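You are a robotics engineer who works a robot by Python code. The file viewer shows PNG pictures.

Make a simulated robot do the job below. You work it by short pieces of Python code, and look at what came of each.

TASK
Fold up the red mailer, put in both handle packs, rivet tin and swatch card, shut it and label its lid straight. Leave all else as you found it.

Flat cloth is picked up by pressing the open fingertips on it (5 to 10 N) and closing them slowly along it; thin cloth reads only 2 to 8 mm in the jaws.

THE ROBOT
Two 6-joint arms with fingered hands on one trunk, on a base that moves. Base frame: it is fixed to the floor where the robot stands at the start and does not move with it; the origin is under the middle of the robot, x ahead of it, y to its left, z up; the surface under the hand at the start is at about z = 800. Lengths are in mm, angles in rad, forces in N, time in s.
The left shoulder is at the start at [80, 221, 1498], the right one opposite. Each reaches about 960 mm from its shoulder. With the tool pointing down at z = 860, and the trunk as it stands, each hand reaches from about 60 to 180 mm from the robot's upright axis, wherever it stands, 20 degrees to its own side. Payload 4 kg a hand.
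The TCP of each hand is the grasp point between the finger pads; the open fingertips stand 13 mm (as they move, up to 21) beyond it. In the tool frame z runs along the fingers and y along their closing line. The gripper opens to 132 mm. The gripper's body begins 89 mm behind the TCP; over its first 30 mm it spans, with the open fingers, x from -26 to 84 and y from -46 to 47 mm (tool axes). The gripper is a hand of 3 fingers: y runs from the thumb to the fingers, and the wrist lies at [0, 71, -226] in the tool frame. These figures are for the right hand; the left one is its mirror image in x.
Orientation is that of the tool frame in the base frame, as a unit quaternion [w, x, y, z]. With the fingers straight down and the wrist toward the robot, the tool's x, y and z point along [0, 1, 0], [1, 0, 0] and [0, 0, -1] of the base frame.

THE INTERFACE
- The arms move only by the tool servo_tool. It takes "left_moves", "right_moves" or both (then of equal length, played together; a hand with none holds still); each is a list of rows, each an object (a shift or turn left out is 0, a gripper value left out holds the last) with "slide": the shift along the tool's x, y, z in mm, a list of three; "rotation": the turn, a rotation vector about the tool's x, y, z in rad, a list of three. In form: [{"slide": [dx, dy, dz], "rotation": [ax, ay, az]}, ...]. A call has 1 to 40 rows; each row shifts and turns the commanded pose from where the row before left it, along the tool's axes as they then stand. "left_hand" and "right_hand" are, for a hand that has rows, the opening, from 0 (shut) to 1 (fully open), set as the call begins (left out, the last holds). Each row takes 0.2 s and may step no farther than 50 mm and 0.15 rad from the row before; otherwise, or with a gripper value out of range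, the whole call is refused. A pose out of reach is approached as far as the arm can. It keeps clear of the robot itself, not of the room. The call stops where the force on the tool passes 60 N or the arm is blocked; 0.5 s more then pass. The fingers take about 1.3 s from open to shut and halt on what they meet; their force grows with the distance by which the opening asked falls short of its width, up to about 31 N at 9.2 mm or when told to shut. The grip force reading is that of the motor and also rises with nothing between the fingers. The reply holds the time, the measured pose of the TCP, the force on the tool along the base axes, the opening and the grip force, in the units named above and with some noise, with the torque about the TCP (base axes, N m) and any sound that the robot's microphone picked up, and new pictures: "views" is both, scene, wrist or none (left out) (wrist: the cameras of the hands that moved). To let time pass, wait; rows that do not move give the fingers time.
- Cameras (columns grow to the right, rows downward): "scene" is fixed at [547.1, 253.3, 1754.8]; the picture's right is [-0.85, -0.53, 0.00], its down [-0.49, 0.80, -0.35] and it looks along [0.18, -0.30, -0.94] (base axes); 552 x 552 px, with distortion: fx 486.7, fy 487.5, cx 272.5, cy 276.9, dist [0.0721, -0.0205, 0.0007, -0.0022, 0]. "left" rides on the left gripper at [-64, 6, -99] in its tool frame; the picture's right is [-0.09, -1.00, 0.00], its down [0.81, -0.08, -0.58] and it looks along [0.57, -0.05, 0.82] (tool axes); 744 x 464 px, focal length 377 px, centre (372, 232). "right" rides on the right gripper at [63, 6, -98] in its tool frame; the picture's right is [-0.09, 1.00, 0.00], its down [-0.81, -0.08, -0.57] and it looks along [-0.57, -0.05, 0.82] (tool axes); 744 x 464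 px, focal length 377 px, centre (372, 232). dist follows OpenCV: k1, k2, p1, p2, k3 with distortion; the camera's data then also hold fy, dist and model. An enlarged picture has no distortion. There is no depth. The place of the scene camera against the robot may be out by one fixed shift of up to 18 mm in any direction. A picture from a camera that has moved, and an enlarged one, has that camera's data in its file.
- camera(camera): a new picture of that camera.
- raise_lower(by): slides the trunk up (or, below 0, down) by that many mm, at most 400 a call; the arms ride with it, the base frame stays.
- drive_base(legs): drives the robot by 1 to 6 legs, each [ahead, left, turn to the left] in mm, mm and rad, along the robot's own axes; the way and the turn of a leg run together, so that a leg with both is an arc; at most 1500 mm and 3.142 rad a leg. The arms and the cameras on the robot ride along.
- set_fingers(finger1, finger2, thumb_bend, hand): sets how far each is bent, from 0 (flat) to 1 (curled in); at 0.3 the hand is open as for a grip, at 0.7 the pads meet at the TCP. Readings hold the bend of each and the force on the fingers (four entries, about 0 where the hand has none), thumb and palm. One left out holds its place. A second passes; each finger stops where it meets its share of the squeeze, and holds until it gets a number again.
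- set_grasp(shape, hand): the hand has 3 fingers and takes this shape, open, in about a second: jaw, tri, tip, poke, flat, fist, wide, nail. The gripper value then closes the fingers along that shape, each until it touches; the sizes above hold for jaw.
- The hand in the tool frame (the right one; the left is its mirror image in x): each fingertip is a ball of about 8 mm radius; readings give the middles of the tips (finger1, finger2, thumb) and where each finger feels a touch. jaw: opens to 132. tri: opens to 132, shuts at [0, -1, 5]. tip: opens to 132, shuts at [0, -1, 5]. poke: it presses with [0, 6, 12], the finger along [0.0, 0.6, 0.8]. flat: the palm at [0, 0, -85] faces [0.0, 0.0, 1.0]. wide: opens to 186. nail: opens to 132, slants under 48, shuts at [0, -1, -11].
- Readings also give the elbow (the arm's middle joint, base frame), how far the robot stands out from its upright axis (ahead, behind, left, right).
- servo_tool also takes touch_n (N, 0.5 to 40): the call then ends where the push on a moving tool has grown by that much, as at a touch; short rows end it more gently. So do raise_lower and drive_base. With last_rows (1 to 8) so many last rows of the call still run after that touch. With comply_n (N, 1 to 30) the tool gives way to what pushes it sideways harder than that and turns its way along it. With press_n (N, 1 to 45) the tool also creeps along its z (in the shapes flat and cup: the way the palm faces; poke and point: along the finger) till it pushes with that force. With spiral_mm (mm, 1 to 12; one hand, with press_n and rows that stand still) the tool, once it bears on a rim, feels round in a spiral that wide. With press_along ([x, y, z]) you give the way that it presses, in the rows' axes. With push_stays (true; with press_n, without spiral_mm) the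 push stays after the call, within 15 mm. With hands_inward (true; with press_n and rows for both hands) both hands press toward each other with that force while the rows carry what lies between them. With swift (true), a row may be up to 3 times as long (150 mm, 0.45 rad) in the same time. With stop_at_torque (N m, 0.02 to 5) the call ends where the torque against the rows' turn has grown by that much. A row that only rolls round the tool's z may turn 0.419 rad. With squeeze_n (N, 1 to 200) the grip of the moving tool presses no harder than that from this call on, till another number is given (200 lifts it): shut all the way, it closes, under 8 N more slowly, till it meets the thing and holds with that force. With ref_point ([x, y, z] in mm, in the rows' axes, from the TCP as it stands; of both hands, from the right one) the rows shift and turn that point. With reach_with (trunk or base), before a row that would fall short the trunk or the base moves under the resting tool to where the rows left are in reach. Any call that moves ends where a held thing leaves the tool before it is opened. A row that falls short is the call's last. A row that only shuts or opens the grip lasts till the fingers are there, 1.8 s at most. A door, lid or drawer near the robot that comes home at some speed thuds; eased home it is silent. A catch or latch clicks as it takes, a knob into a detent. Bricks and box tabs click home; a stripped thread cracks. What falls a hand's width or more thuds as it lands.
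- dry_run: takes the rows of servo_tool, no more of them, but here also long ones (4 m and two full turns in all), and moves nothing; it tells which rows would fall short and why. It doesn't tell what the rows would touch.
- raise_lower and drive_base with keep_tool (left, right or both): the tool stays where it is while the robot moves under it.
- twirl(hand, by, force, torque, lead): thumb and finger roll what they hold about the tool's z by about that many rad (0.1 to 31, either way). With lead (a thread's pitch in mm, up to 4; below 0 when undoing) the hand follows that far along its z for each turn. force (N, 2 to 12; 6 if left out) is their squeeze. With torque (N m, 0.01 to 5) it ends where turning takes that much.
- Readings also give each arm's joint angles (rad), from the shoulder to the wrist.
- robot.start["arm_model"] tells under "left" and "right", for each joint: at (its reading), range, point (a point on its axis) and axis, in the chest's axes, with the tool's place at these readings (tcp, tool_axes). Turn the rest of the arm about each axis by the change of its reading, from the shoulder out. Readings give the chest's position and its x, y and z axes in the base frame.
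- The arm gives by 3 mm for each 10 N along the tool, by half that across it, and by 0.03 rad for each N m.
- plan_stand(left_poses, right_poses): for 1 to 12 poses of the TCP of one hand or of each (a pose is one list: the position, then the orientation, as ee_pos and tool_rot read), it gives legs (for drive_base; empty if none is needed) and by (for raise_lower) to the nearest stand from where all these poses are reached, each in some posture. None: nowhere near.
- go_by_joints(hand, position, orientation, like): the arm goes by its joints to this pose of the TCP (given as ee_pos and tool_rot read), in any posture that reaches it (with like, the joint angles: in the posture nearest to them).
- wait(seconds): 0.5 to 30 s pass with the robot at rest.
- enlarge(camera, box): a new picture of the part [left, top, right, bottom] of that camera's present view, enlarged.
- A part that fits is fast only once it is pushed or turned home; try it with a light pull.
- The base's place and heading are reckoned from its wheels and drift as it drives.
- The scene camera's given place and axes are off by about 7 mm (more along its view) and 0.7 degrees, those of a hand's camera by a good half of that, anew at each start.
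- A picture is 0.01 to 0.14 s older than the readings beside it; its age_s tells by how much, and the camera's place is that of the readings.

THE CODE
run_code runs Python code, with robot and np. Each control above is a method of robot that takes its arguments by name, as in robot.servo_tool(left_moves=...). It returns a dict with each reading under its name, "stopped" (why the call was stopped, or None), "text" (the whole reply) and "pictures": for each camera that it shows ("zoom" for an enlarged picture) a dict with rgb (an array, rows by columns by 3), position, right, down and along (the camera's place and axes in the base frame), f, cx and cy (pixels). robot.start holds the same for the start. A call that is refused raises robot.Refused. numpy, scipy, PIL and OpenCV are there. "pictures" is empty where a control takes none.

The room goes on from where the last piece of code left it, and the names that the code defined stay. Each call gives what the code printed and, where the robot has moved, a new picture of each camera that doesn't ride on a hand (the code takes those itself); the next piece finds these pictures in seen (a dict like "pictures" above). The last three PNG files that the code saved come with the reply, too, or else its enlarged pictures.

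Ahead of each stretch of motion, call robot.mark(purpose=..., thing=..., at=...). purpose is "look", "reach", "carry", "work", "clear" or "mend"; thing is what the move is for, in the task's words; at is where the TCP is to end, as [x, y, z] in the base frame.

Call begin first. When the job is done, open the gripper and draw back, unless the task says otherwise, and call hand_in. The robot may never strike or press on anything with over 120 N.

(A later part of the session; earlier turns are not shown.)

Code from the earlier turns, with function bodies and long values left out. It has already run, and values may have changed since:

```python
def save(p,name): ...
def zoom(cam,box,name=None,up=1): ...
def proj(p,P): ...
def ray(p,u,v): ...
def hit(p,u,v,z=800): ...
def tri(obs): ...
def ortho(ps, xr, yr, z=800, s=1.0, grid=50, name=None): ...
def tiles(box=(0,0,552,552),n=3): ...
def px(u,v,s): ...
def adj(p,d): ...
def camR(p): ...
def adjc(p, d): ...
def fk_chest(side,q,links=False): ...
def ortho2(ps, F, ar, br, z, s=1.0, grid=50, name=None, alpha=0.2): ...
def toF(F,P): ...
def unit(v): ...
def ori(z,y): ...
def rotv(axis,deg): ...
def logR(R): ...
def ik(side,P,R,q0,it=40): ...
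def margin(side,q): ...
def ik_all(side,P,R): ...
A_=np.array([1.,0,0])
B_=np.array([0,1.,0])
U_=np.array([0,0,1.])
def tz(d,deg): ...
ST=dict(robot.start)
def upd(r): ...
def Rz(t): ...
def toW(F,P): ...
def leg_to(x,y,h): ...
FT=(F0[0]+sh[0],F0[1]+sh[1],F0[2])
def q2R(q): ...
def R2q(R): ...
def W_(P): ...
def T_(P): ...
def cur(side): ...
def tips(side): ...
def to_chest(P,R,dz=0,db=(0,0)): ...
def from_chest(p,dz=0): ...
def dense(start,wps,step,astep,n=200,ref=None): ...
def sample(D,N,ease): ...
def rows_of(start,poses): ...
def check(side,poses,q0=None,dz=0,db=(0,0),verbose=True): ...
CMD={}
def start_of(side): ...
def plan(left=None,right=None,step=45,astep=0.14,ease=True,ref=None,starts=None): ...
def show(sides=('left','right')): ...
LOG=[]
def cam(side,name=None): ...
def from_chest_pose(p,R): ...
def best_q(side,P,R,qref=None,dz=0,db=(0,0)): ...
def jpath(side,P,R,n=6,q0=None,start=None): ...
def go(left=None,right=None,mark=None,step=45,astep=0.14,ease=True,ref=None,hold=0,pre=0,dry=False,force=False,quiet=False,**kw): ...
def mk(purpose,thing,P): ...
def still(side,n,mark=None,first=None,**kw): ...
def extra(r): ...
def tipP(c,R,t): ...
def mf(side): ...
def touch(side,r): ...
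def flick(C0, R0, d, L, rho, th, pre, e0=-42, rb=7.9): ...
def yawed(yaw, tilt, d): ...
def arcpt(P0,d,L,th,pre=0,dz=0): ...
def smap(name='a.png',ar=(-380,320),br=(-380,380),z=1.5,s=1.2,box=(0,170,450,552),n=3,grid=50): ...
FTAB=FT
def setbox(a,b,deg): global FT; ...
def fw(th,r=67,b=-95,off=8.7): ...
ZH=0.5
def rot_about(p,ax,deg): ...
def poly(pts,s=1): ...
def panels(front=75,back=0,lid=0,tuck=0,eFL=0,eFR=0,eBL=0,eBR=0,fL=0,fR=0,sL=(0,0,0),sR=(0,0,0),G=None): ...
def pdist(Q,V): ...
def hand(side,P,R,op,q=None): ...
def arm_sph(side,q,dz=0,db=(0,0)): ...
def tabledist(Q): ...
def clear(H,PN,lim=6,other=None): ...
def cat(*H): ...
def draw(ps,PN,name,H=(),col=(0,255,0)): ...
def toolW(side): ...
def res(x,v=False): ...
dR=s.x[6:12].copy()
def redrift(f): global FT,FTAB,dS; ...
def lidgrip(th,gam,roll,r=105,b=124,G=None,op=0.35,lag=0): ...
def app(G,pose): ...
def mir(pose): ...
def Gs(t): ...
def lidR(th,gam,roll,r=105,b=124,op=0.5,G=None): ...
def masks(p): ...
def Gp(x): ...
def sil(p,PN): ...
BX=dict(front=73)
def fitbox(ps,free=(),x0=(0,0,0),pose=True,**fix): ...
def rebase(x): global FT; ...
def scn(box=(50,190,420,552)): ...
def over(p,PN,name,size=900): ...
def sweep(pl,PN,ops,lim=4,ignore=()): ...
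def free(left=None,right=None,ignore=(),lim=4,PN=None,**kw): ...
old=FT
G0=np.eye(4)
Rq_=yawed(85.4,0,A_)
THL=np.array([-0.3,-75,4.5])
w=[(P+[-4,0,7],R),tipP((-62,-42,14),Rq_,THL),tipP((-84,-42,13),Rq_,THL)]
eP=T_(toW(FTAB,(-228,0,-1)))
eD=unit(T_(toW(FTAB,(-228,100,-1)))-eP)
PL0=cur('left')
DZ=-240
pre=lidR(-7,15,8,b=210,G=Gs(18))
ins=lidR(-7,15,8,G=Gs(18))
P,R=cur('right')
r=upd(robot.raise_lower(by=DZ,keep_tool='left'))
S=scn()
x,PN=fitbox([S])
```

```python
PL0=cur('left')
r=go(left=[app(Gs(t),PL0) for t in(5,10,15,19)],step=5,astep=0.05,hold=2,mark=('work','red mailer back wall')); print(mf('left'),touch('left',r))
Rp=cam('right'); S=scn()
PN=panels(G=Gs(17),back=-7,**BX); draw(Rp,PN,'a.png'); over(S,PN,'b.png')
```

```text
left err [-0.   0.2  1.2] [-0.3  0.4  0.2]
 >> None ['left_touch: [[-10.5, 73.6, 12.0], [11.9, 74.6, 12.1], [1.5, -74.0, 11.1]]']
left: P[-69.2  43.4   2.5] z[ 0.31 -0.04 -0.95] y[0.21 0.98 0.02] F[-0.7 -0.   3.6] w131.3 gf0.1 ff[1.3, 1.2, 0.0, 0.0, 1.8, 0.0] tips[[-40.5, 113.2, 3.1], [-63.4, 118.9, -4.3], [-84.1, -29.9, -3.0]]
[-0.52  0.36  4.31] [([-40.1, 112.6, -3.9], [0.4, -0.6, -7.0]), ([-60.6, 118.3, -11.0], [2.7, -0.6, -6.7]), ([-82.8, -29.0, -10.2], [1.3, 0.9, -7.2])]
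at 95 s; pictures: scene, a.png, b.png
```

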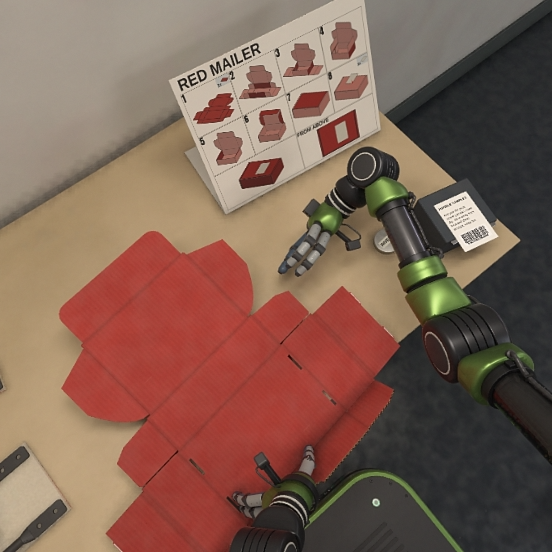

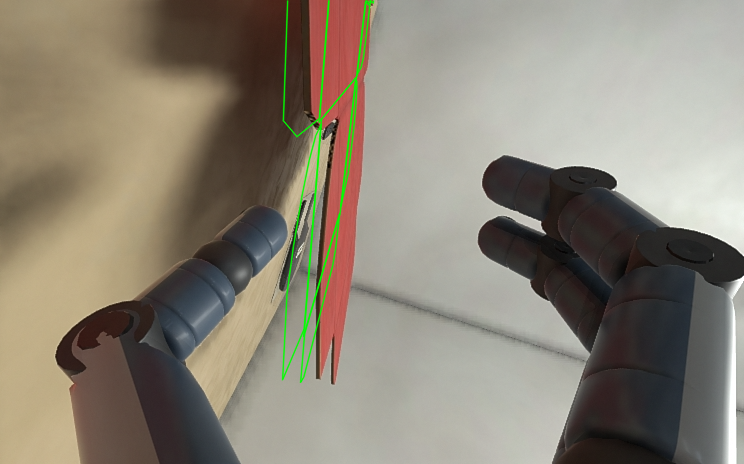

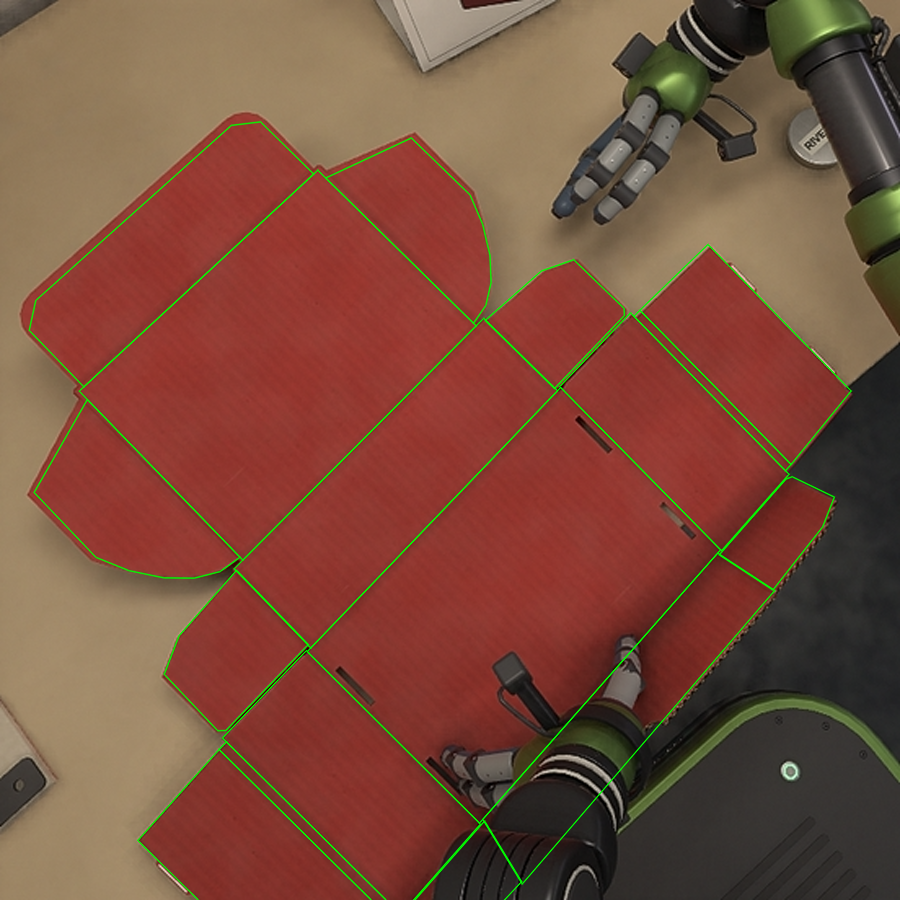

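```python
_panels=panels
def panels(tilt=0,G=None,sL1=None,sL2=None,sR1=None,sR2=None,**k):
    G=np.eye(4) if G is None else G
    if tilt: G=Gs(tilt)@G
    if sL1 is not None: k['sL']=(sL1,(sL2 or 0)/2,(sL2 or 0)/2)
    if sR1 is not None: k['sR']=(sR1,(sR2 or 0)/2,(sR2 or 0)/2)
    return _panels(G=G,**k)
Rz_=adjc(zoom('right',[240,0,440,400]),dR)
x,PN=fitbox([S,Rz_],free=('tilt','back','lid'),tilt=18,back=-2,lid=-1); draw(Rp,PN,'a.png')
Gt=Gs(x[3])@Gp(x[:3]); bk=x[4]
ins=lidR(bk,15,bk+2,G=Gt,r=107); ins=(ins[0]-ins[1][:,1]*14,ins[1])
print(ins[0],clear(hand('right',*ins,0.5),PN,14))
```

```text
fit [-1.5   0.   -0.08] {'tilt': 18.0, 'back': -2.0, 'lid': -1.8} 11854
[ 179.323 -121.305   90.528] {'thT-lid': 13.4, 'thP-flapR': 12.1, 'thT-flapR': 13.6, 'body-flapR': 12.8}
at 95 s; pictures: a.png
```

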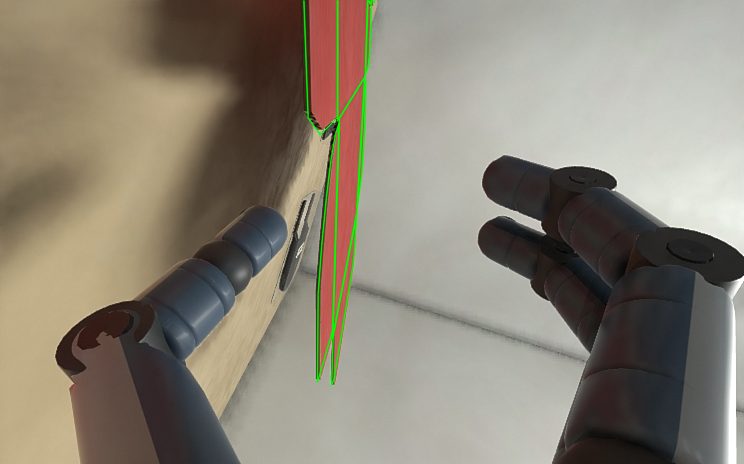

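```python
def lidTCP(th,gam,roll,r=107,b=124,G=None,off=0):
    t=np.radians(th); er=np.array([np.cos(t),0,np.sin(t)]); n=np.array([-np.sin(t),0,np.cos(t)])
    R=mir(lidgrip(th,gam,roll))[1]; p=(np.array([90,0,ZH])+r*er+off*n-b*B_,R)
    return p if G is None else app(G,p)
w=[lidTCP(bk,15,bk,b=205,G=Gt,off=10),lidTCP(bk,15,bk,b=160,G=Gt,off=2),lidTCP(bk,15,bk,b=122,G=Gt)]
print(sweep(plan(right=w),PN,{'right':0.4},10), clear(hand('right',*cur('right'),1.0),PN,15))
mk('reach','red mailer back wall',w[-1][0])
r=upd(robot.set_grasp(shape='jaw',hand='right'))
free(right=w,PN=PN,right_hand=0.4,step=22,mark=('reach','red mailer back wall'))
r=still('right',1,right_hand=0.0,squeeze_n=14); print(touch('right',r),ST['right_fingertips']); show(['left'])
Rp=cam('right','a.png')
```

```text
{'r:cam-earBR': (6.1, 5)} {}
  right err [-0.6  0.8  1.9] [-0.  -0.1 -0.2]
 >> None ['left_touch: [[-11.1, 74.0, 12.6], [12.4, 74.1, 11.2], [1.1, -74.6, 10.8]]']
right: P[ 183.3 -119.9   75.3] z[-0.24  0.96 -0.11] y[-0.27  0.04  0.96] F[-0.6 -0.4  0.4] w52.1 gf0.1 ff[0.1, 0.0, 0.0, 0.0, 0.0, 0.0] tips[[162.7, -117.5, 104.4], [183.9, -109.3, 110.4], [191.8, -117.7, 41.7]]
 >> None ['left_touch: [[-12.5, 74.1, 12.3], [12.3, 74.2, 12.9], [0.6, -74.9, 10.6]]', 'right_touch: [[11.6, -1.2, 3.8], [-10.8, -0.5, 5.4], [-0.9, -4.1, 3.2]]']
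right: P[ 183.  -119.5   75.3] z[-0.24  0.96 -0.11] y[-0.28  0.04  0.96] F[-0.8  1.5 -0.4] w2.1 gf14.4 ff[4.5, 6.6, 0.0, 0.0, 11.2, 0.0] tips[[169.2, -118.8, 77.2], [191.4, -111.7, 81.0], [185.4, -116.4, 64.8]]
[([171.7, -119.0, 70.8], [2.5, -0.1, -6.5]), ([191.9, -111.5, 77.0], [0.5, 0.2, -4.0]), ([184.2, -116.4, 71.2], [-1.1, 0.1, 6.4])] [[12.2, 5.7, 3.8], [-11.3, 3.5, 4.9], [-0.3, -10.6, 3.6]]
left: P[-69.2  43.8   2.4] z[ 0.31 -0.04 -0.95] y[0.21 0.98 0.02] F[-0.7  0.2  4. ] w131.4 gf0.1 ff[1.0, 1.7, 0.0, 0.1, 1.5, 0.0] tips[[-40.6, 113.6, 3.0], [-63.5, 118.3, -4.3], [-84.2, -29.6, -3.1]]
at 102 s; pictures: scene, a.png
```

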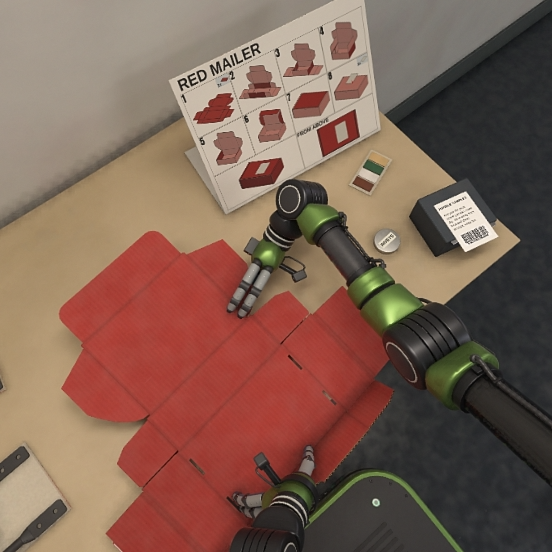

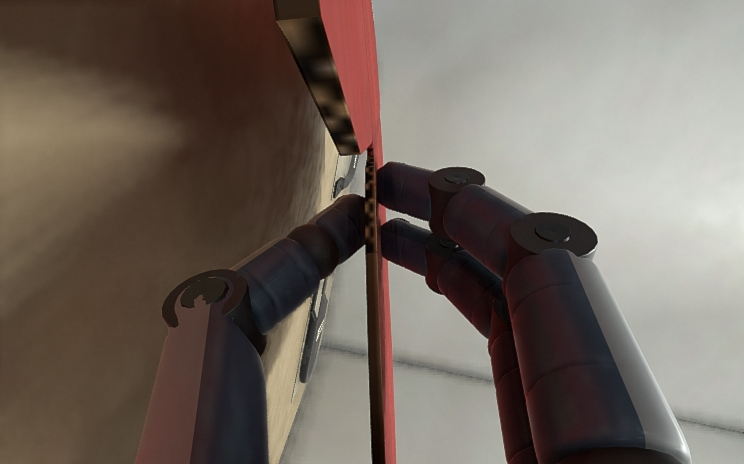

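```python
TL=x[3]; g=T_(toW(FTAB,(-181,1,0))); dth=np.degrees(FT[2]-FTAB[2]); Gg=Gs(TL)@Gp((g[0],g[1],-dth))
H1a=(np.array([2.,35,14.]),yawed(128,0,A_))
P,R=cur('left'); nrm=Gs(TL)[:3,2]
hov=app(Gg,(H1a[0]+[0,0,16],H1a[1]))
wl=[(P+nrm*14+[8,0,2],R),hov]
print(sweep(plan(left=wl),PN,{},6), clear(hand('left',*hov,1.0),panels(G=Gg,**BX),10))
go(left=wl,step=25,right_hand=None,mark=('reach','red mailer')) if False else go(left=wl,step=25,mark=('reach','red mailer'))
tgt=app(Gg@np.linalg.inv(Gt),start_of('right'))
r=go(right=[tgt],step=8,astep=0.03,right_hand=0.0,squeeze_n=30,pre=1,mark=('mend','red mailer')); print(touch('right',r))
S=scn(); x2,PN=fitbox([S],x0=(g[0],g[1],-dth),tilt=TL,back=0); over(S,PN,'a.png')
```

```text
{} {}
  left err [ 0.4  0.9 -0. ] [-0.5  0.2  0.2]
 >> None ['right_touch: [[12.5, -1.5, 4.2], [-11.2, -0.5, 4.9], [0.2, -3.1, 2.4]]']
left: P[ 4.7 35.6 43.6] z[ 0.3  -0.05 -0.95] y[-0.48  0.86 -0.2 ] F[-0.1  0.4  0.1] w132.1 gf0.1 ff[0.0, 0.1, 0.0, 0.1, 0.0, 0.0] tips[[-19.1, 105.9, 27.0], [-39.2, 93.0, 20.5], [41.4, -29.0, 54.5]]
  right err [-1.8  0.5  1.9] [-0.3  0.2  0.3]
 >> None ['right_touch: [[12.0, -1.2, 4.8], [-10.5, -2.1, 5.8], [0.5, -3.5, 2.7]]']
right: P[ 175.  -146.9   74.2] z[-0.12  0.99 -0.08] y[-0.27  0.04  0.96] F[-0.4  1.5  0.1] w2.1 gf29.6 ff[13.5, 13.8, 0.0, 0.1, 27.9, 0.0] tips[[161.7, -144.5, 75.2], [185.3, -140.0, 80.4], [176.9, -145.6, 64.7]]
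[([163.3, -143.8, 69.5], [1.6, 0.7, -5.7]), ([184.9, -139.8, 74.5], [-0.4, 0.2, -5.9]), ([175.2, -144.4, 70.5], [-1.7, 1.2, 5.8])]
fit [ -1.09 -14.29  -4.28] {} 5652
at 106 s; pictures: scene, a.png
```

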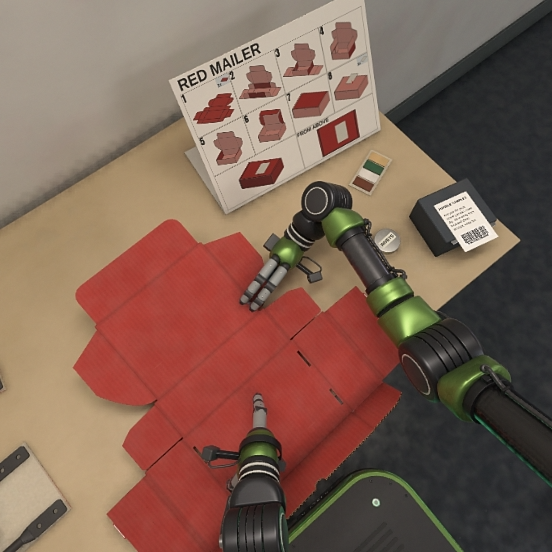

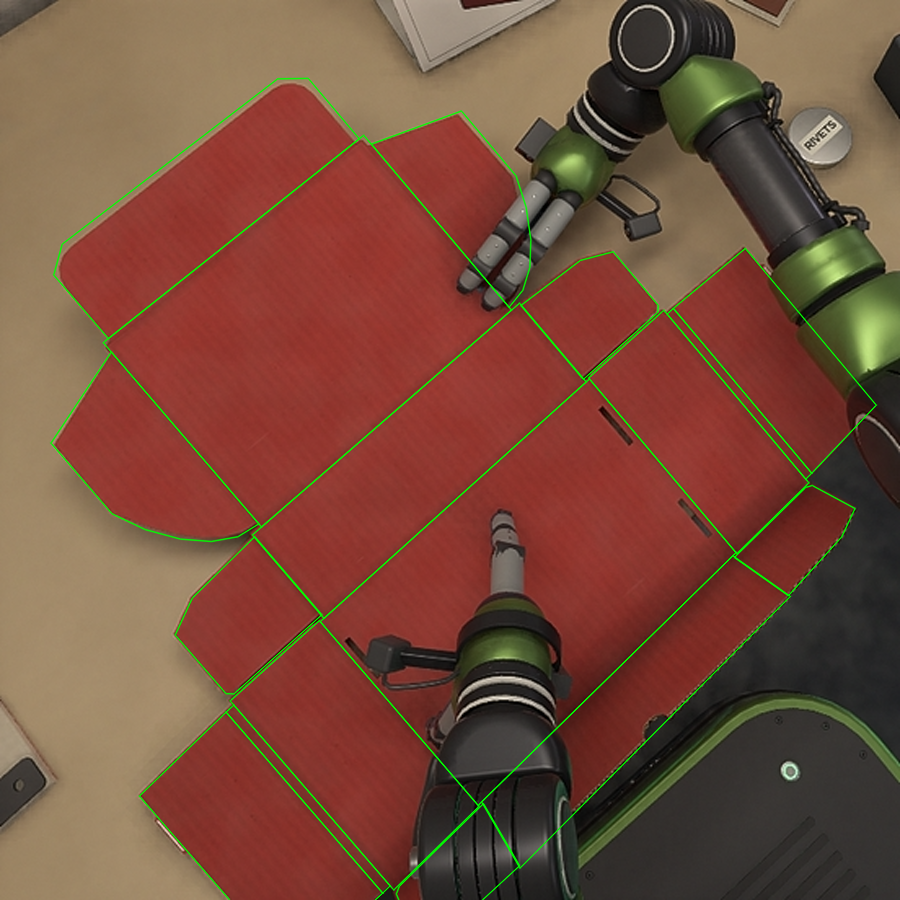

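```python
Rz_=adjc(zoom('right',[240,0,440,464]),dR)
x2,PN=fitbox([S],x0=x2[:3],free=('tilt','back','lid'),tilt=TL,back=0,lid=-1); TL=x2[3]; bk=x2[4]
rebase(x2); eP=T_(toW(FTAB,(-228,0,-1))); eD=unit(T_(toW(FTAB,(-228,100,-1)))-eP); print(eP,eD)
Tb=lambda th: rot_about((90,0,ZH),-B_,th)
rel=app(np.linalg.inv(Gs(TL)@Tb(bk)),cur('right')); print('grip in lid',rel[0].round(1),rel[1].round(2))
print('left in base',app(np.linalg.inv(Gs(TL)),cur('left'))[0].round(1))
Lp=cam('left'); draw(Lp,panels(tilt=TL,back=bk,**BX),'a.png')
```

```text
fit [  0.41 -13.79  -4.05] {'tilt': 18.0, 'back': 0.4, 'lid': -6.2} 4282
box in table frame [-188.2  -12.6] 3.75
[-38.87   15.181  -1.   ] [0.065 0.998 0.   ]
grip in lid [ 195.5 -121.2   -1.5] [[-0.98  0.04 -0.2 ]
 [-0.2   0.    0.98]
 [ 0.04  1.    0.01]]
left in base [12.8 48.7 30. ]
at 106 s; pictures: a.png
```

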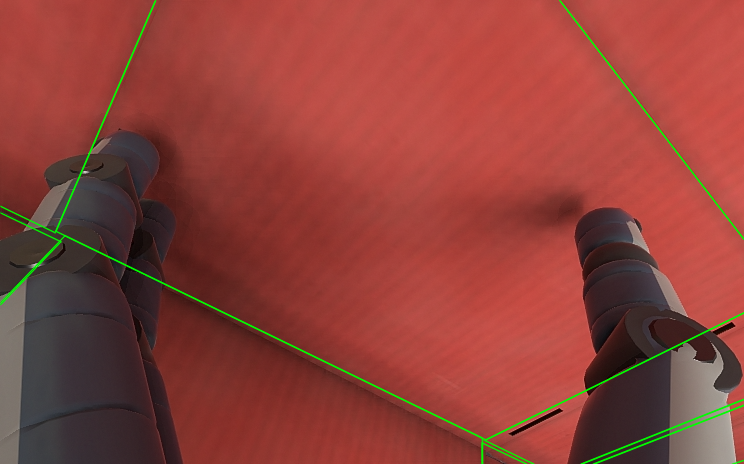

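```python
def play(left=None,right=None,mark=None,hold=0,dry=False,PN=None,**kw):
    args={};pl={}
    for s_,ps in(('left',left),('right',right)):
        if ps: pl[s_]=(start_of(s_),ps); args[s_+'_moves']=rows_of(*pl[s_])+[{'slide':[0,0,0]}]*hold
    t=robot.dry_run(**args)['text']
    if dry or not t.startswith('every row is in reach'):
        print([l[:400] for l in t.split('\n') if 'fingertips at' not in l])
        if dry: return
        raise RuntimeError('unreachable')
    if mark: mk(mark[0],mark[1],pl[mark[2] if len(mark)>2 else list(pl)[-1]][1][-1][0])
    r=upd(robot.servo_tool(**args,**kw)); LOG.append(r['text'])
    for s_ in pl:
        P,R=cur(s_); tg=pl[s_][1][-1]; print(f'  {s_} err',(P-tg[0]).round(1),np.degrees(logR(R@tg[1].T)).round(1))
        if r['stopped'] or 'press_n' in kw: CMD.pop(s_,None)
        else: CMD[s_]=tg
    extra(r); show(list(pl)); return r
def extra(r):
    ls=[l for l in r['text'].split('\n') if not l.startswith(('left_','right_','time_s','trunk travel','robot x','stands out','chest ','left joints allow','right joints allow'))]
    if r.get('stopped') or ls: print(' >>',ls or r.get('stopped'))
hb=app(np.linalg.inv(Gs(TL)),cur('left')); Lp_=[];Rp_=[]
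for u in np.linspace(0,1,11)[1:]:
    e=u*u*(3-2*u); v=min(1,u*2.2); t=TL*(1-e)
    Lp_.append(app(Gs(t),(hb[0]*(1-v)+np.array([12,44,11])*v,hb[1])))
    Rp_.append(app(Gs(t)@Tb(bk+(38-bk)*e),rel))
print([p[0].round(0).tolist() for p in Rp_[::3]], clear(hand('right',*Rp_[-1],0.02),panels(back=38,**BX),8))
r=play(left=Lp_,right=Rp_,mark=('work','red mailer back wall'),right_hand=0.0,squeeze_n=14); print(touch('right',r))
r=still('left',4,press_n=30,push_stays=True); show(['right'])
S=scn(); x,PN=fitbox([S],free=('back','lid'),back=38,lid=0); over(S,PN,'a.png')
```

```text
[[184.0, -120.0, 74.0], [183.0, -121.0, 71.0], [178.0, -121.0, 67.0], [174.0, -121.0, 64.0]] {'f1T-back': 5.4, 'f1D-lid': 2.2, 'f1T-lid': -1.3, 'f2D-lid': 1.2, 'f2T-lid': -2.3, 'thD-lid': 5.7, 'thT-lid': 2.1, 'cam-earBR': 2.6, 'f1D-flapR': 2.2, 'f1T-flapR': -0.2, 'f2D-flapR': 2.1, 'f2T-flapR': 2.2, 'thD-flapR': 5.8, 'thT-flapR': 4.0}
  left err [0.2 0.6 3.2] [-0.4 -0.2 -0.2]
  right err [ 0.6 -1.4 -0.4] [-0.  -0.2 -0. ]
left: P[12.2 44.6 14.2] z[ 0.   -0.02 -1.  ] y[-0.57  0.82 -0.01] F[-2.6  3.8 12. ] w131.3 gf0.0 ff[3.0, 1.0, 0.1, 0.1, 7.4, 0.0] tips[[-19.7, 113.4, 8.0], [-39.5, 98.4, 7.7], [54.4, -17.4, 11.3]]
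right: P[ 175.  -122.6   63.5] z[-0.16  0.98 -0.12] y[-0.58  0.    0.81] F[ 2.3 -2.8  0. ] w2.7 gf13.9 ff[4.8, 6.8, 0.0, 0.0, 15.7, 0.0] tips[[162.0, -121.2, 59.9], [182.0, -115.1, 72.8], [180.8, -119.2, 54.7]]
[([165.0, -121.0, 55.3], [3.0, 0.2, -4.6]), ([184.7, -116.1, 67.4], [2.8, -1.0, -5.4]), ([177.5, -119.5, 58.7], [-3.3, -0.3, 4.0])]
left: P[12.2 43.9 12. ] z[-0. -0. -1.] y[-0.57  0.82  0.  ] F[-3.2  3.5 28. ] w131.3 gf0.1 ff[10.6, 6.5, 0.0, 0.0, 11.9, 0.0] tips[[-20.0, 112.5, 8.2], [-40.2, 99.3, 7.7], [55.1, -18.7, 8.1]]
right: P[ 174.7 -121.2   63.1] z[-0.16  0.98 -0.12] y[-0.58  0.    0.81] F[-0.2 -3.5  0.6] w1.7 gf13.9 ff[3.6, 6.6, 0.0, 0.1, 14.4, 0.0] tips[[161.7, -119.8, 59.5], [181.7, -113.7, 72.4], [180.6, -117.9, 54.3]]
fit [-1.25 -0.25 -0.6 ] {'back': 32.4, 'lid': 4.1} 4748
at 110 s; pictures: scene, a.png
```

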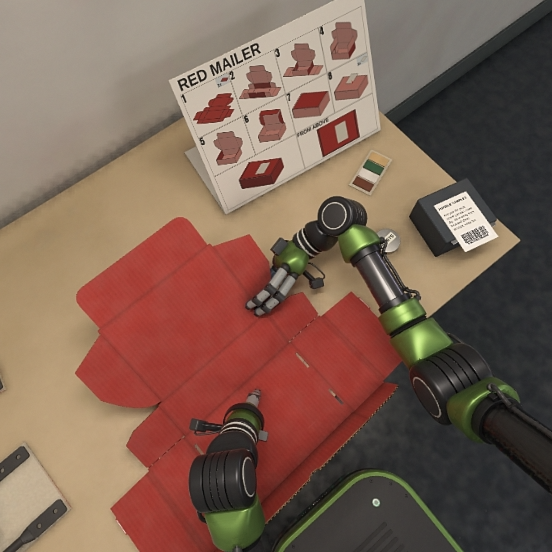

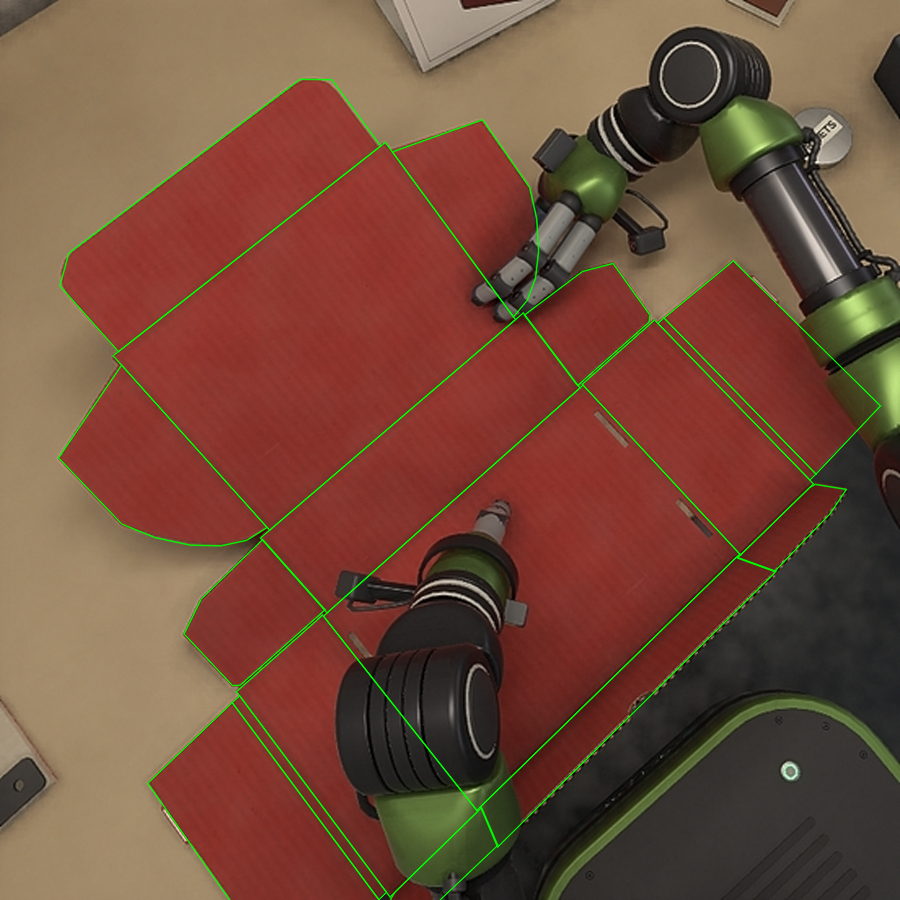

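```python
rebase(x); eP=T_(toW(FTAB,(-228,0,-1))); eD=unit(T_(toW(FTAB,(-228,100,-1)))-eP)
th0=36.0; rel=app(np.linalg.inv(Tb(th0)),cur('right')); print(rel[0])
H1b=(np.array([3.,256,13.]),rotv(Rz(np.radians(159))@A_,-8)@yawed(159,0,A_))
print(clear(hand('left',*cur('left'),1.0),panels(back=72,lid=5,**BX),15))
for t in(90,110,120,130,140): print(t,{k:v for k,v in clear(hand('left',*H1b,1.0),panels(back=t,lid=5,**BX),12).items() if 'table' not in k and 'inner' not in k and 'spine' not in k and 'outer' not in k})
r=go(right=[app(Tb(t),rel) for t in(45,55,65,74)],step=18,hold=2,mark=('work','red mailer back wall')); print(mf('right'),ST['right_torque'])
r=go(right=[app(Tb(t),rel) for t in(65,55,46)],step=18,hold=3); print(mf('right'),ST['right_torque'])
S=scn(); x,PN=fitbox([S],free=('back','lid'),back=43,lid=3)
```

```text
box in table frame [-189.5  -12.9] 3.15
[ 197.338 -119.13    -0.108]
{'f1D-base': 2.7, 'f1T-base': -2.6, 'f2D-base': 2.8, 'f2T-base': -2.5, 'thD-base': 2.7, 'thT-base': -2.6, 'f1D-table': 5.5, 'f1T-table': 0.2, 'f2D-table': 6.4, 'f2T-table': 2.4, 'thD-table': 5.5, 'thT-table': 0.2}
90 {}
110 {'thM-earBL': 9.9, 'thD-earBL': 10.8, 'thT-earBL': 10.8}
120 {'thM-earBL': 3.4, 'thD-earBL': 6.6, 'thT-earBL': 9.1, 'body-flapL': 11.8, 'neck-flapL': 7.4}
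130 {'thM-earBL': 3.1, 'thD-earBL': 4.1, 'thT-earBL': 7.5, 'cam-flapL': 2.1}
140 {'thM-earBL': 5.9, 'thD-earBL': 4.4, 'thT-earBL': 6.1}
  right err [-0.  -0.2 -0.8] [-0.  -0.2 -0.3]
right: P[ 120.2 -119.3  102.7] z[-0.06  0.98 -0.2 ] y[-0.96  0.    0.28] F[ 1.7 -3.6 -4.1] w1.3 gf13.8 ff[3.2, 7.7, 0.1, 0.0, 13.8, 0.0] tips[[112.1, -118.0, 91.9], [119.9, -111.7, 114.3], [130.2, -115.9, 99.4]]
[ 2.25 -3.11 -3.26] [-0.06, -0.04, 0.02]
  right err [-1.7 -0.5  1.9] [-0.1 -0.2 -0.2]
right: P[ 163.3 -119.7   79.2] z[-0.15  0.98 -0.15] y[-0.72 -0.    0.7 ] F[-0.7 -2.9 -2. ] w1.1 gf14.5 ff[4.0, 7.8, 0.0, 0.0, 13.3, 0.1] tips[[151.8, -117.3, 73.4], [168.5, -112.1, 89.6], [170.6, -116.3, 71.5]]
[-0.24 -3.25 -2.71] [-0.02, 0.0, 0.05]
fit [0.5 1.  0. ] {'back': 43.8, 'lid': 2.2} 4543
at 114 s; pictures: scene, 330_zoom.png
```

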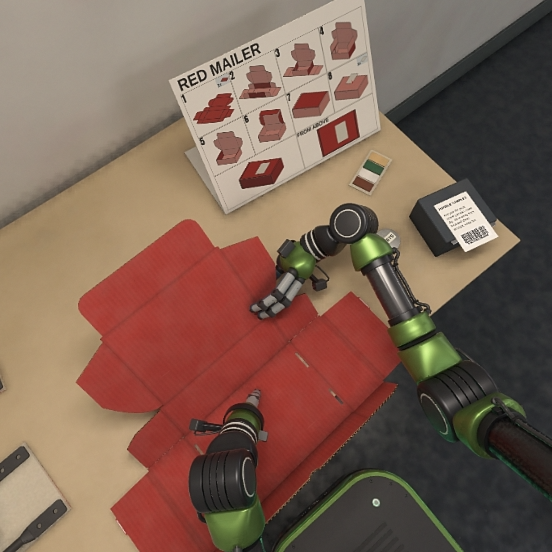

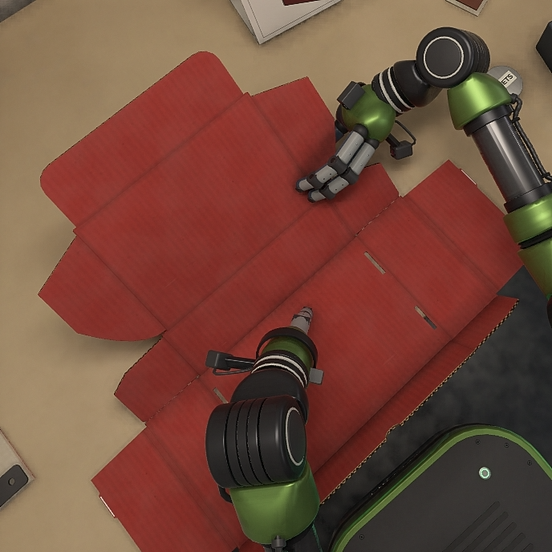

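```python
Rb=rotv(Rz(np.radians(159))@A_,-12)@yawed(159,0,A_); print(Rb[:,2])
H1b=(np.array([3.,259,16.]),Rb)
P,R=cur('left')
w=[(P+[0,8,20],R),((4,150,42),yawed(145,0,A_)),(H1b[0]+[0,0,22],Rb),(H1b[0]+[0,0,7],Rb)]
BX['back']=44; BX['lid']=2
free(left=w,ignore=('base','table','innerL','spineL','outerL'),mark=('reach','red mailer'))
S=scn(); x,PN=fitbox([S],free=('back','lid','tilt'),back=44,lid=2,tilt=0.01)
r=still('left',5,first=list(Rb.T@np.array([0,0,-4.])),press_n=30,press_along=list(Rb.T@-U_),push_stays=True,mark=('work','red mailer')); print(touch('left',r)); show(['right'])
S=scn(); x,PN=fitbox([S],free=('back','lid'),back=44,lid=2); over(S,PN,'a.png')
```

```text
[ 0.075  0.194 -0.978]
  left err [ 1.9 -1.5 -8.5] [-0.3 -0.2 -0.5]
left: P[  4.9 257.5  14.5] z[ 0.08  0.19 -0.98] y[-0.93  0.37 -0.01] F[ 0.5 -2.6 14.9] w131.7 gf0.0 ff[0.0, 8.5, 0.0, 0.0, 6.0, 0.0] tips[[-58.7, 296.4, 11.3], [-69.3, 274.6, 6.3], [74.3, 230.7, 11.1]]
fit [-4.   4.  -1.2] {'back': 35.0, 'lid': 2.0, 'tilt': 3.0} 3347
left: P[  5.4 257.5  14.8] z[ 0.07  0.19 -0.98] y[-0.93  0.37  0.  ] F[ 0.6 -3.3 28.3] w131.9 gf0.1 ff[0.0, 17.9, 0.0, 0.0, 11.3, 0.0] tips[[-58.2, 296.5, 12.0], [-69.4, 275.0, 7.9], [74.8, 230.7, 11.0]]
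[None, ([-75.0, 274.3, 1.5], [-5.5, -0.7, -6.4]), ([78.1, 228.0, 4.4], [3.3, -2.7, -6.6])]
right: P[ 163.3 -117.6   77.7] z[-0.15  0.98 -0.14] y[-0.71 -0.    0.7 ] F[-0.2  2.9 -2.2] w1.0 gf13.9 ff[6.4, 5.7, 0.1, 0.0, 12.8, 0.0] tips[[149.8, -115.2, 72.9], [168.6, -110.8, 88.1], [170.1, -115.2, 69.8]]
fit [-3.75  5.25 -1.2 ] {'back': 38.0, 'lid': -1.0} 3533
at 117 s; pictures: scene, a.png
```

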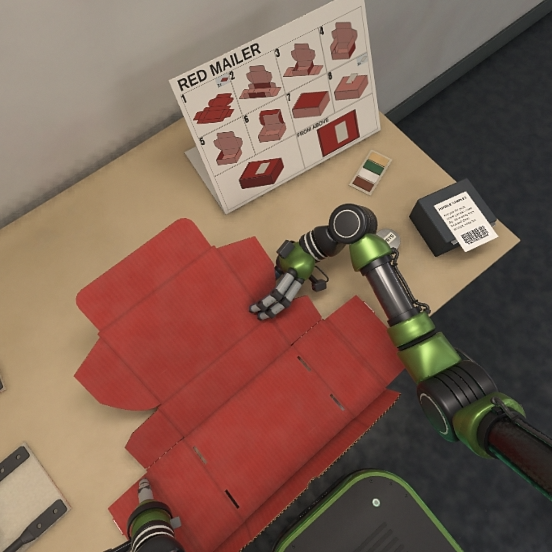

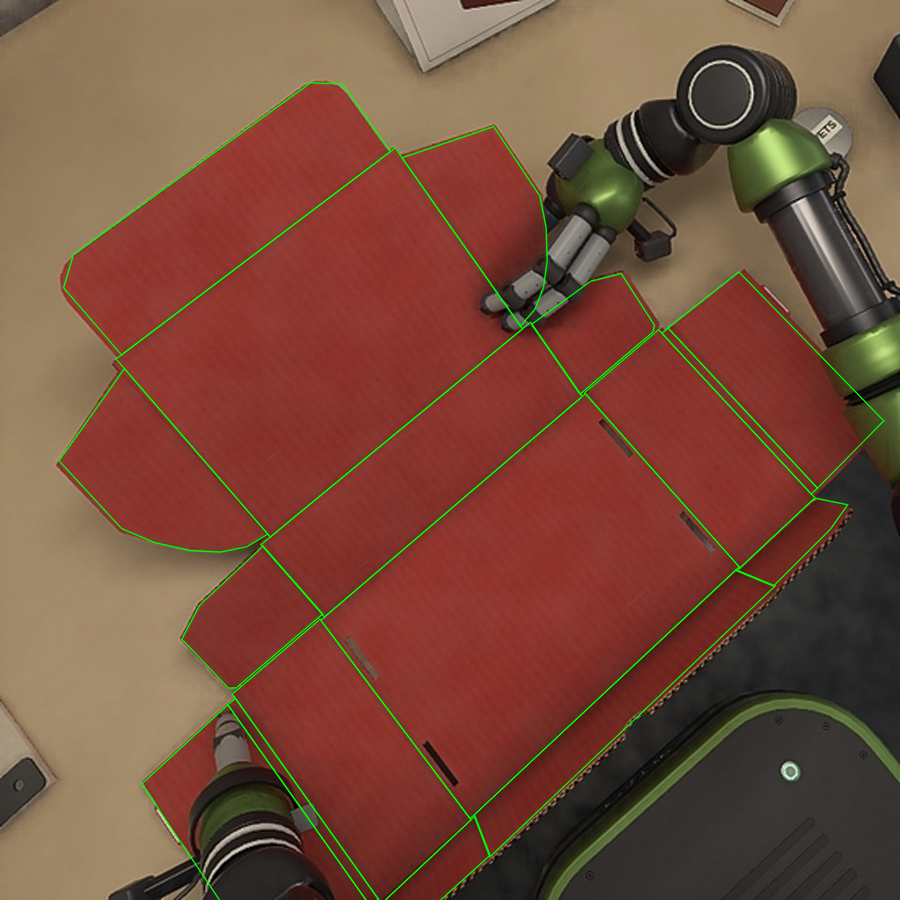

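```python
def cmd_from_load(side):
    P,R=cur(side); f=R.T@(Rz(-FT[2])@np.array(ST.get(side+'_mean force') if False else ST[side+'_ft_force']))
    CMD[side]=(P-R@(f*[0.15,0.15,0.3]),R)
rebase(x); eP=T_(toW(FTAB,(-228,0,-1))); eD=unit(T_(toW(FTAB,(-228,100,-1)))-eP)
P,R=cur('left'); ax=unit(np.cross(R[:,1],U_))
r=go(left=[(P,rotv(ax,1.6)@R)],hold=3,press_n=32,press_along=list(R.T@-U_),push_stays=True,mark=('work','red mailer')); print(touch('left',r))
rel=(np.array([196.,-121,0]),rel[1])
W2=[lidR(t,g,ro,b=b,op=0.7,r=106) for t,g,ro,b in[(92,13,84,125),(105,15,86,127),(120,16,87,130),(132,16,87,133),(141,16,87,135)]]
q=ST['right_joint angles']
for t,p in zip((90,92,105,120,132,141),[app(Tb(90),rel)]+W2):
    q,e=ik('right',*to_chest(*p),q); print(t,p[0].round(0),round(e,1),q.round(2),clear(hand('right',*p,0.7 if t>90 else 0.02),panels(front=73,back=t-1,lid=3),5))
```

```text
box in table frame [-193.5   -7.9] 1.95
  left err [ 0.1 -0.2 -1.6] [ 0.  -0.5  0. ]
left: P[  3.9 252.2  13.2] z[ 0.05  0.2  -0.98] y[-0.94  0.35  0.02] F[-2.1 -1.5 33.4] w130.7 gf0.0 ff[0.0, 18.0, 0.0, 0.1, 15.1, 0.1] tips[[-60.5, 289.9, 11.9], [-70.4, 268.2, 8.6], [75.7, 226.9, 9.0]]
[None, ([-77.9, 268.2, 2.2], [-7.5, 0.0, -6.4]), ([79.6, 223.2, 0.8], [3.9, -3.7, -8.2])]
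90 [  91. -121.  106.] 0.0 [ 0.29  0.15  0.    1.7   1.3  -1.27 -2.92] {'f1D-lid': 4.2, 'f1T-lid': 0.7, 'f2D-lid': 3.3, 'f2T-lid': -0.2, 'thD-lid': 3.7, 'thT-lid': 0.1, 'cam-earBR': 2.8, 'f1D-flapR': 4.2, 'f1T-flapR': 1.6, 'f2D-flapR': 4.1, 'f2T-flapR': 3.8, 'thD-flapR': 3.9, 'thT-flapR': 2.4}
92 [  42. -124.  113.] 0.1 [ 0.34  0.06  0.    1.87  1.23 -1.37 -2.77] {'thD-lid': 1.1, 'thT-lid': -0.4, 'thP-flapR': -2.7, 'thM-flapR': -0.4, 'thD-flapR': 0.9, 'thT-flapR': 0.3}
105 [  18. -126.  110.] 0.0 [ 0.36 -0.    0.    1.95  1.23 -1.39 -2.81] {'thD-lid': 1.8, 'thT-lid': -0.4, 'thP-flapR': 0.3, 'thM-flapR': 2.5, 'thD-flapR': 1.1, 'thT-flapR': -0.3}
120 [  -9. -129.  101.] 0.0 [ 0.4  -0.07  0.    2.    1.24 -1.42 -2.86] {'thD-lid': 3.2, 'thT-lid': -0.3, 'thD-flapR': 1.2, 'thT-flapR': -0.4}
132 [ -28. -132.   90.] 0.0 [ 0.43 -0.12  0.    2.02  1.26 -1.44 -2.91] {'thT-lid': 0.7, 'thD-flapR': 1.3, 'thT-flapR': -0.4}
141 [ -40. -134.   79.] 0.0 [ 0.46 -0.15  0.    2.02  1.27 -1.45 -2.94] {'thT-lid': 1.7, 'f1M-earFR': 1.8, 'f1D-earFR': 0.7, 'thD-flapR': 1.2, 'thT-flapR': -0.5}
at 119 s; pictures: scene
```

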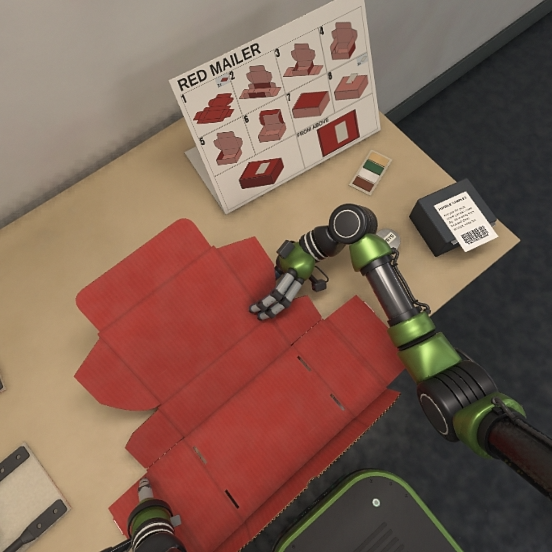

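```python
CMD.clear()
r=go(right=[app(Tb(t),rel) for t in(52,62,72,80)],step=22,mark=('work','red mailer back wall'),quiet=True); print(ST['right_ft_force'])
W2=[lidR(t,g,ro,b=b,op=0.5,r=106) for t,g,ro,b in[(86,13,76,124),(105,15,82,126),(120,16,85,130),(132,16,86,133)]]
r=go(right=W2,step=14,right_hand=0.5,hold=3); print(mf('right'),touch('right',r)); show(['left'])
S=scn(); x,PN=fitbox([S],free=('back','lid'),back=132,lid=3); over(S,PN,'a.png'); Rp=cam('right','b.png')
```

```text
[3.1, -1.3, 0.9]
  right err [-1.5 -0.7  0.3] [ 0.1 -0.2  0.1]
right: P[ -16.4 -133.1   89.9] z[-0.02  0.96 -0.27] y[-1.   -0.    0.07] F[ 0.7 -1.   1.1] w68.3 gf0.1 ff[0.0, 0.0, 0.1, 0.0, 1.2, 0.1] tips[[-58.3, -131.7, 80.2], [-56.5, -124.4, 102.4], [28.6, -130.0, 86.1]]
[1.47 0.55 0.68] [None, None, ([21.5, -128.2, 80.9], [-7.1, 1.8, -5.2])]
left: P[  3.6 252.1  13.7] z[ 0.06  0.2  -0.98] y[-0.93  0.35  0.02] F[ 0.1 -0.9 30.9] w132.2 gf0.1 ff[0.0, 17.3, 0.0, 0.0, 13.6, 0.0] tips[[-60.5, 290.3, 12.3], [-70.3, 269.1, 6.8], [74.7, 225.5, 8.7]]
fit [-5.   0.  -0.9] {'back': 126.0, 'lid': 3.0} 2447
at 124 s; pictures: scene, a.png, b.png
```

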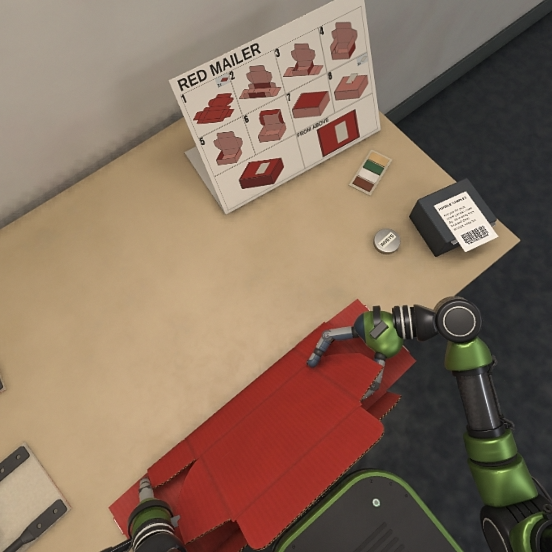

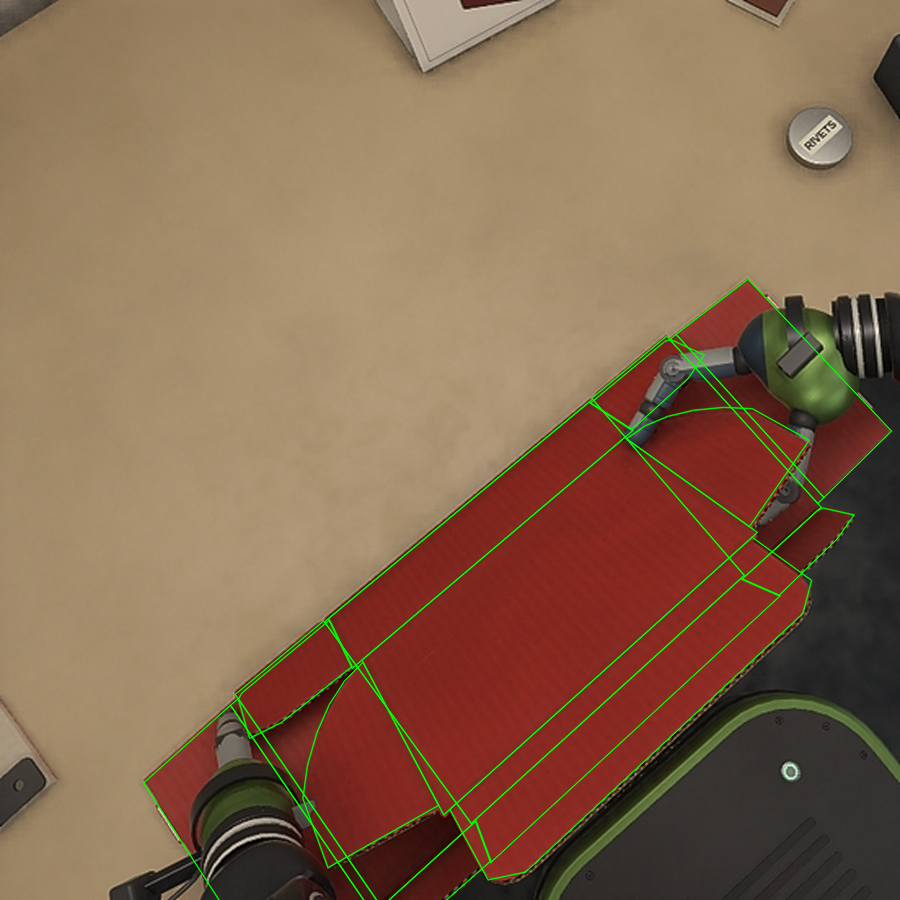

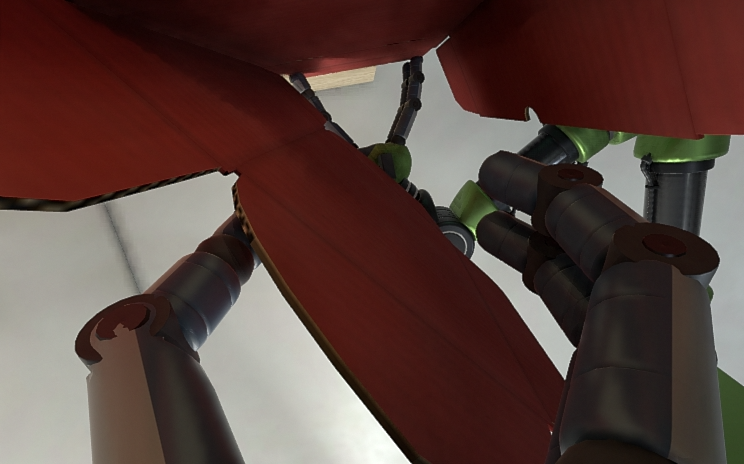

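```python
rebase(x); P,R=cur('right')
def lidT(t,b=133,ro=85,g=16,op=0.5,r=106): return lidR(t,g,ro,b=b,op=op,r=r)
r=go(right=[lidT(134),lidT(140),lidT(146)],step=5,ease=False,touch_n=4.5,hold=2,mark=('work','red mailer back wall')); print(mf('right'),touch('right',r))
S=scn(); x,PN=fitbox([S],free=('back','lid'),back=140,lid=3)
```

```text
box in table frame [-198.5   -8.1] 1.05
  right err [7.2 0.  7.4] [ 0.3 -0.7 -0.3]
 >> ["stopped in row 8 (right hand): the force on the tool changed by as much as was asked; the commanded pose now lies on the row's line, as far along as the tool got"]
right: P[ -26.2 -132.3   79.7] z[-0.02  0.96 -0.27] y[-1.    0.01  0.08] F[4.  0.  2.1] w56.4 gf14.2 ff[0.0, 0.9, 0.0, 0.0, 5.8, 0.0] tips[[-59.0, -132.3, 69.7], [-56.9, -125.3, 92.7], [13.4, -128.4, 75.1]]
[1.47 0.57 0.68] [None, ([-58.5, -194.2, 119.1], [-1.7, -68.9, 26.4]), ([8.5, -129.3, 69.9], [-4.9, -0.9, -5.2])]
fit [-0.75 -1.25 -0.52] {'back': 140.0, 'lid': 2.2} 2252
at 126 s; pictures: scene, 350_zoom.png
```

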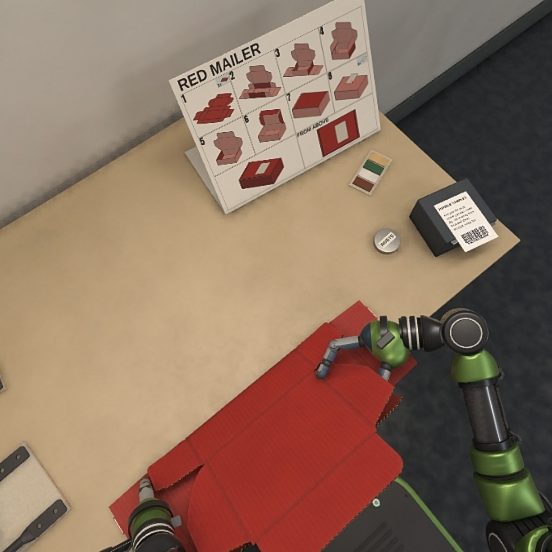

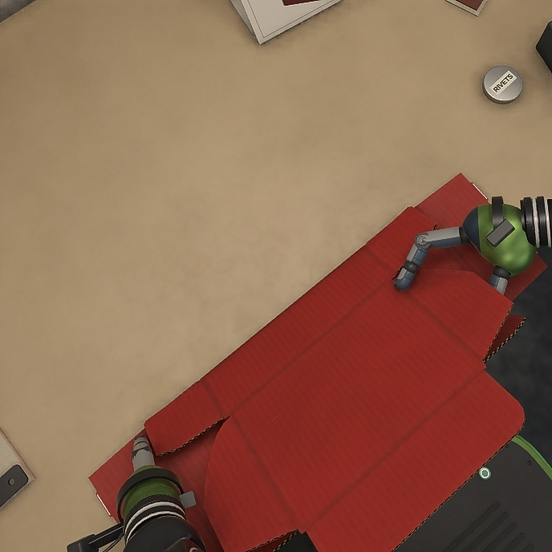

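```python
rebase(x)
w=[lidT(125,130,85),lidT(105,128,82,15),lidT(85,130,74,14),lidT(68,134,62,14),lidT(57,140,58,14)]
r=go(right=w,step=26,right_hand=0.5,hold=1,mark=('clear','red mailer back wall')); print(touch('right',r))
S=scn(); Rp=cam('right'); x,PN=fitbox([S],free=('back','lid'),back=70,lid=0); over(S,PN,'a.png'); draw(Rp,PN,'b.png')
```

```text
box in table frame [-199.2   -9.3] 0.52
  right err [-119.1    9.8   -5.8] [ -1.8 -25.8   0.9]
 >> ['stopped in row 4 (right hand): the held thing left the tool; the commanded pose is now the measured one']
right: P[   2.2 -129.6  101.2] z[-0.03  0.96 -0.27] y[-0.99 -0.    0.11] F[ 0.3 -0.4  0.5] w68.4 gf0.0 ff[0.0, 0.0, 0.0, 0.0, 1.1, 0.1] tips[[-38.7, -128.1, 93.1], [-36.4, -121.6, 116.4], [47.9, -125.7, 94.2]]
[None, None, ([41.5, -125.7, 91.5], [-6.4, 0.0, -2.8])]
fit [-157.25   12.      3.  ] {'back': 70.0, 'lid': 0.8} 15906
at 128 s; pictures: scene, a.png, b.png
```

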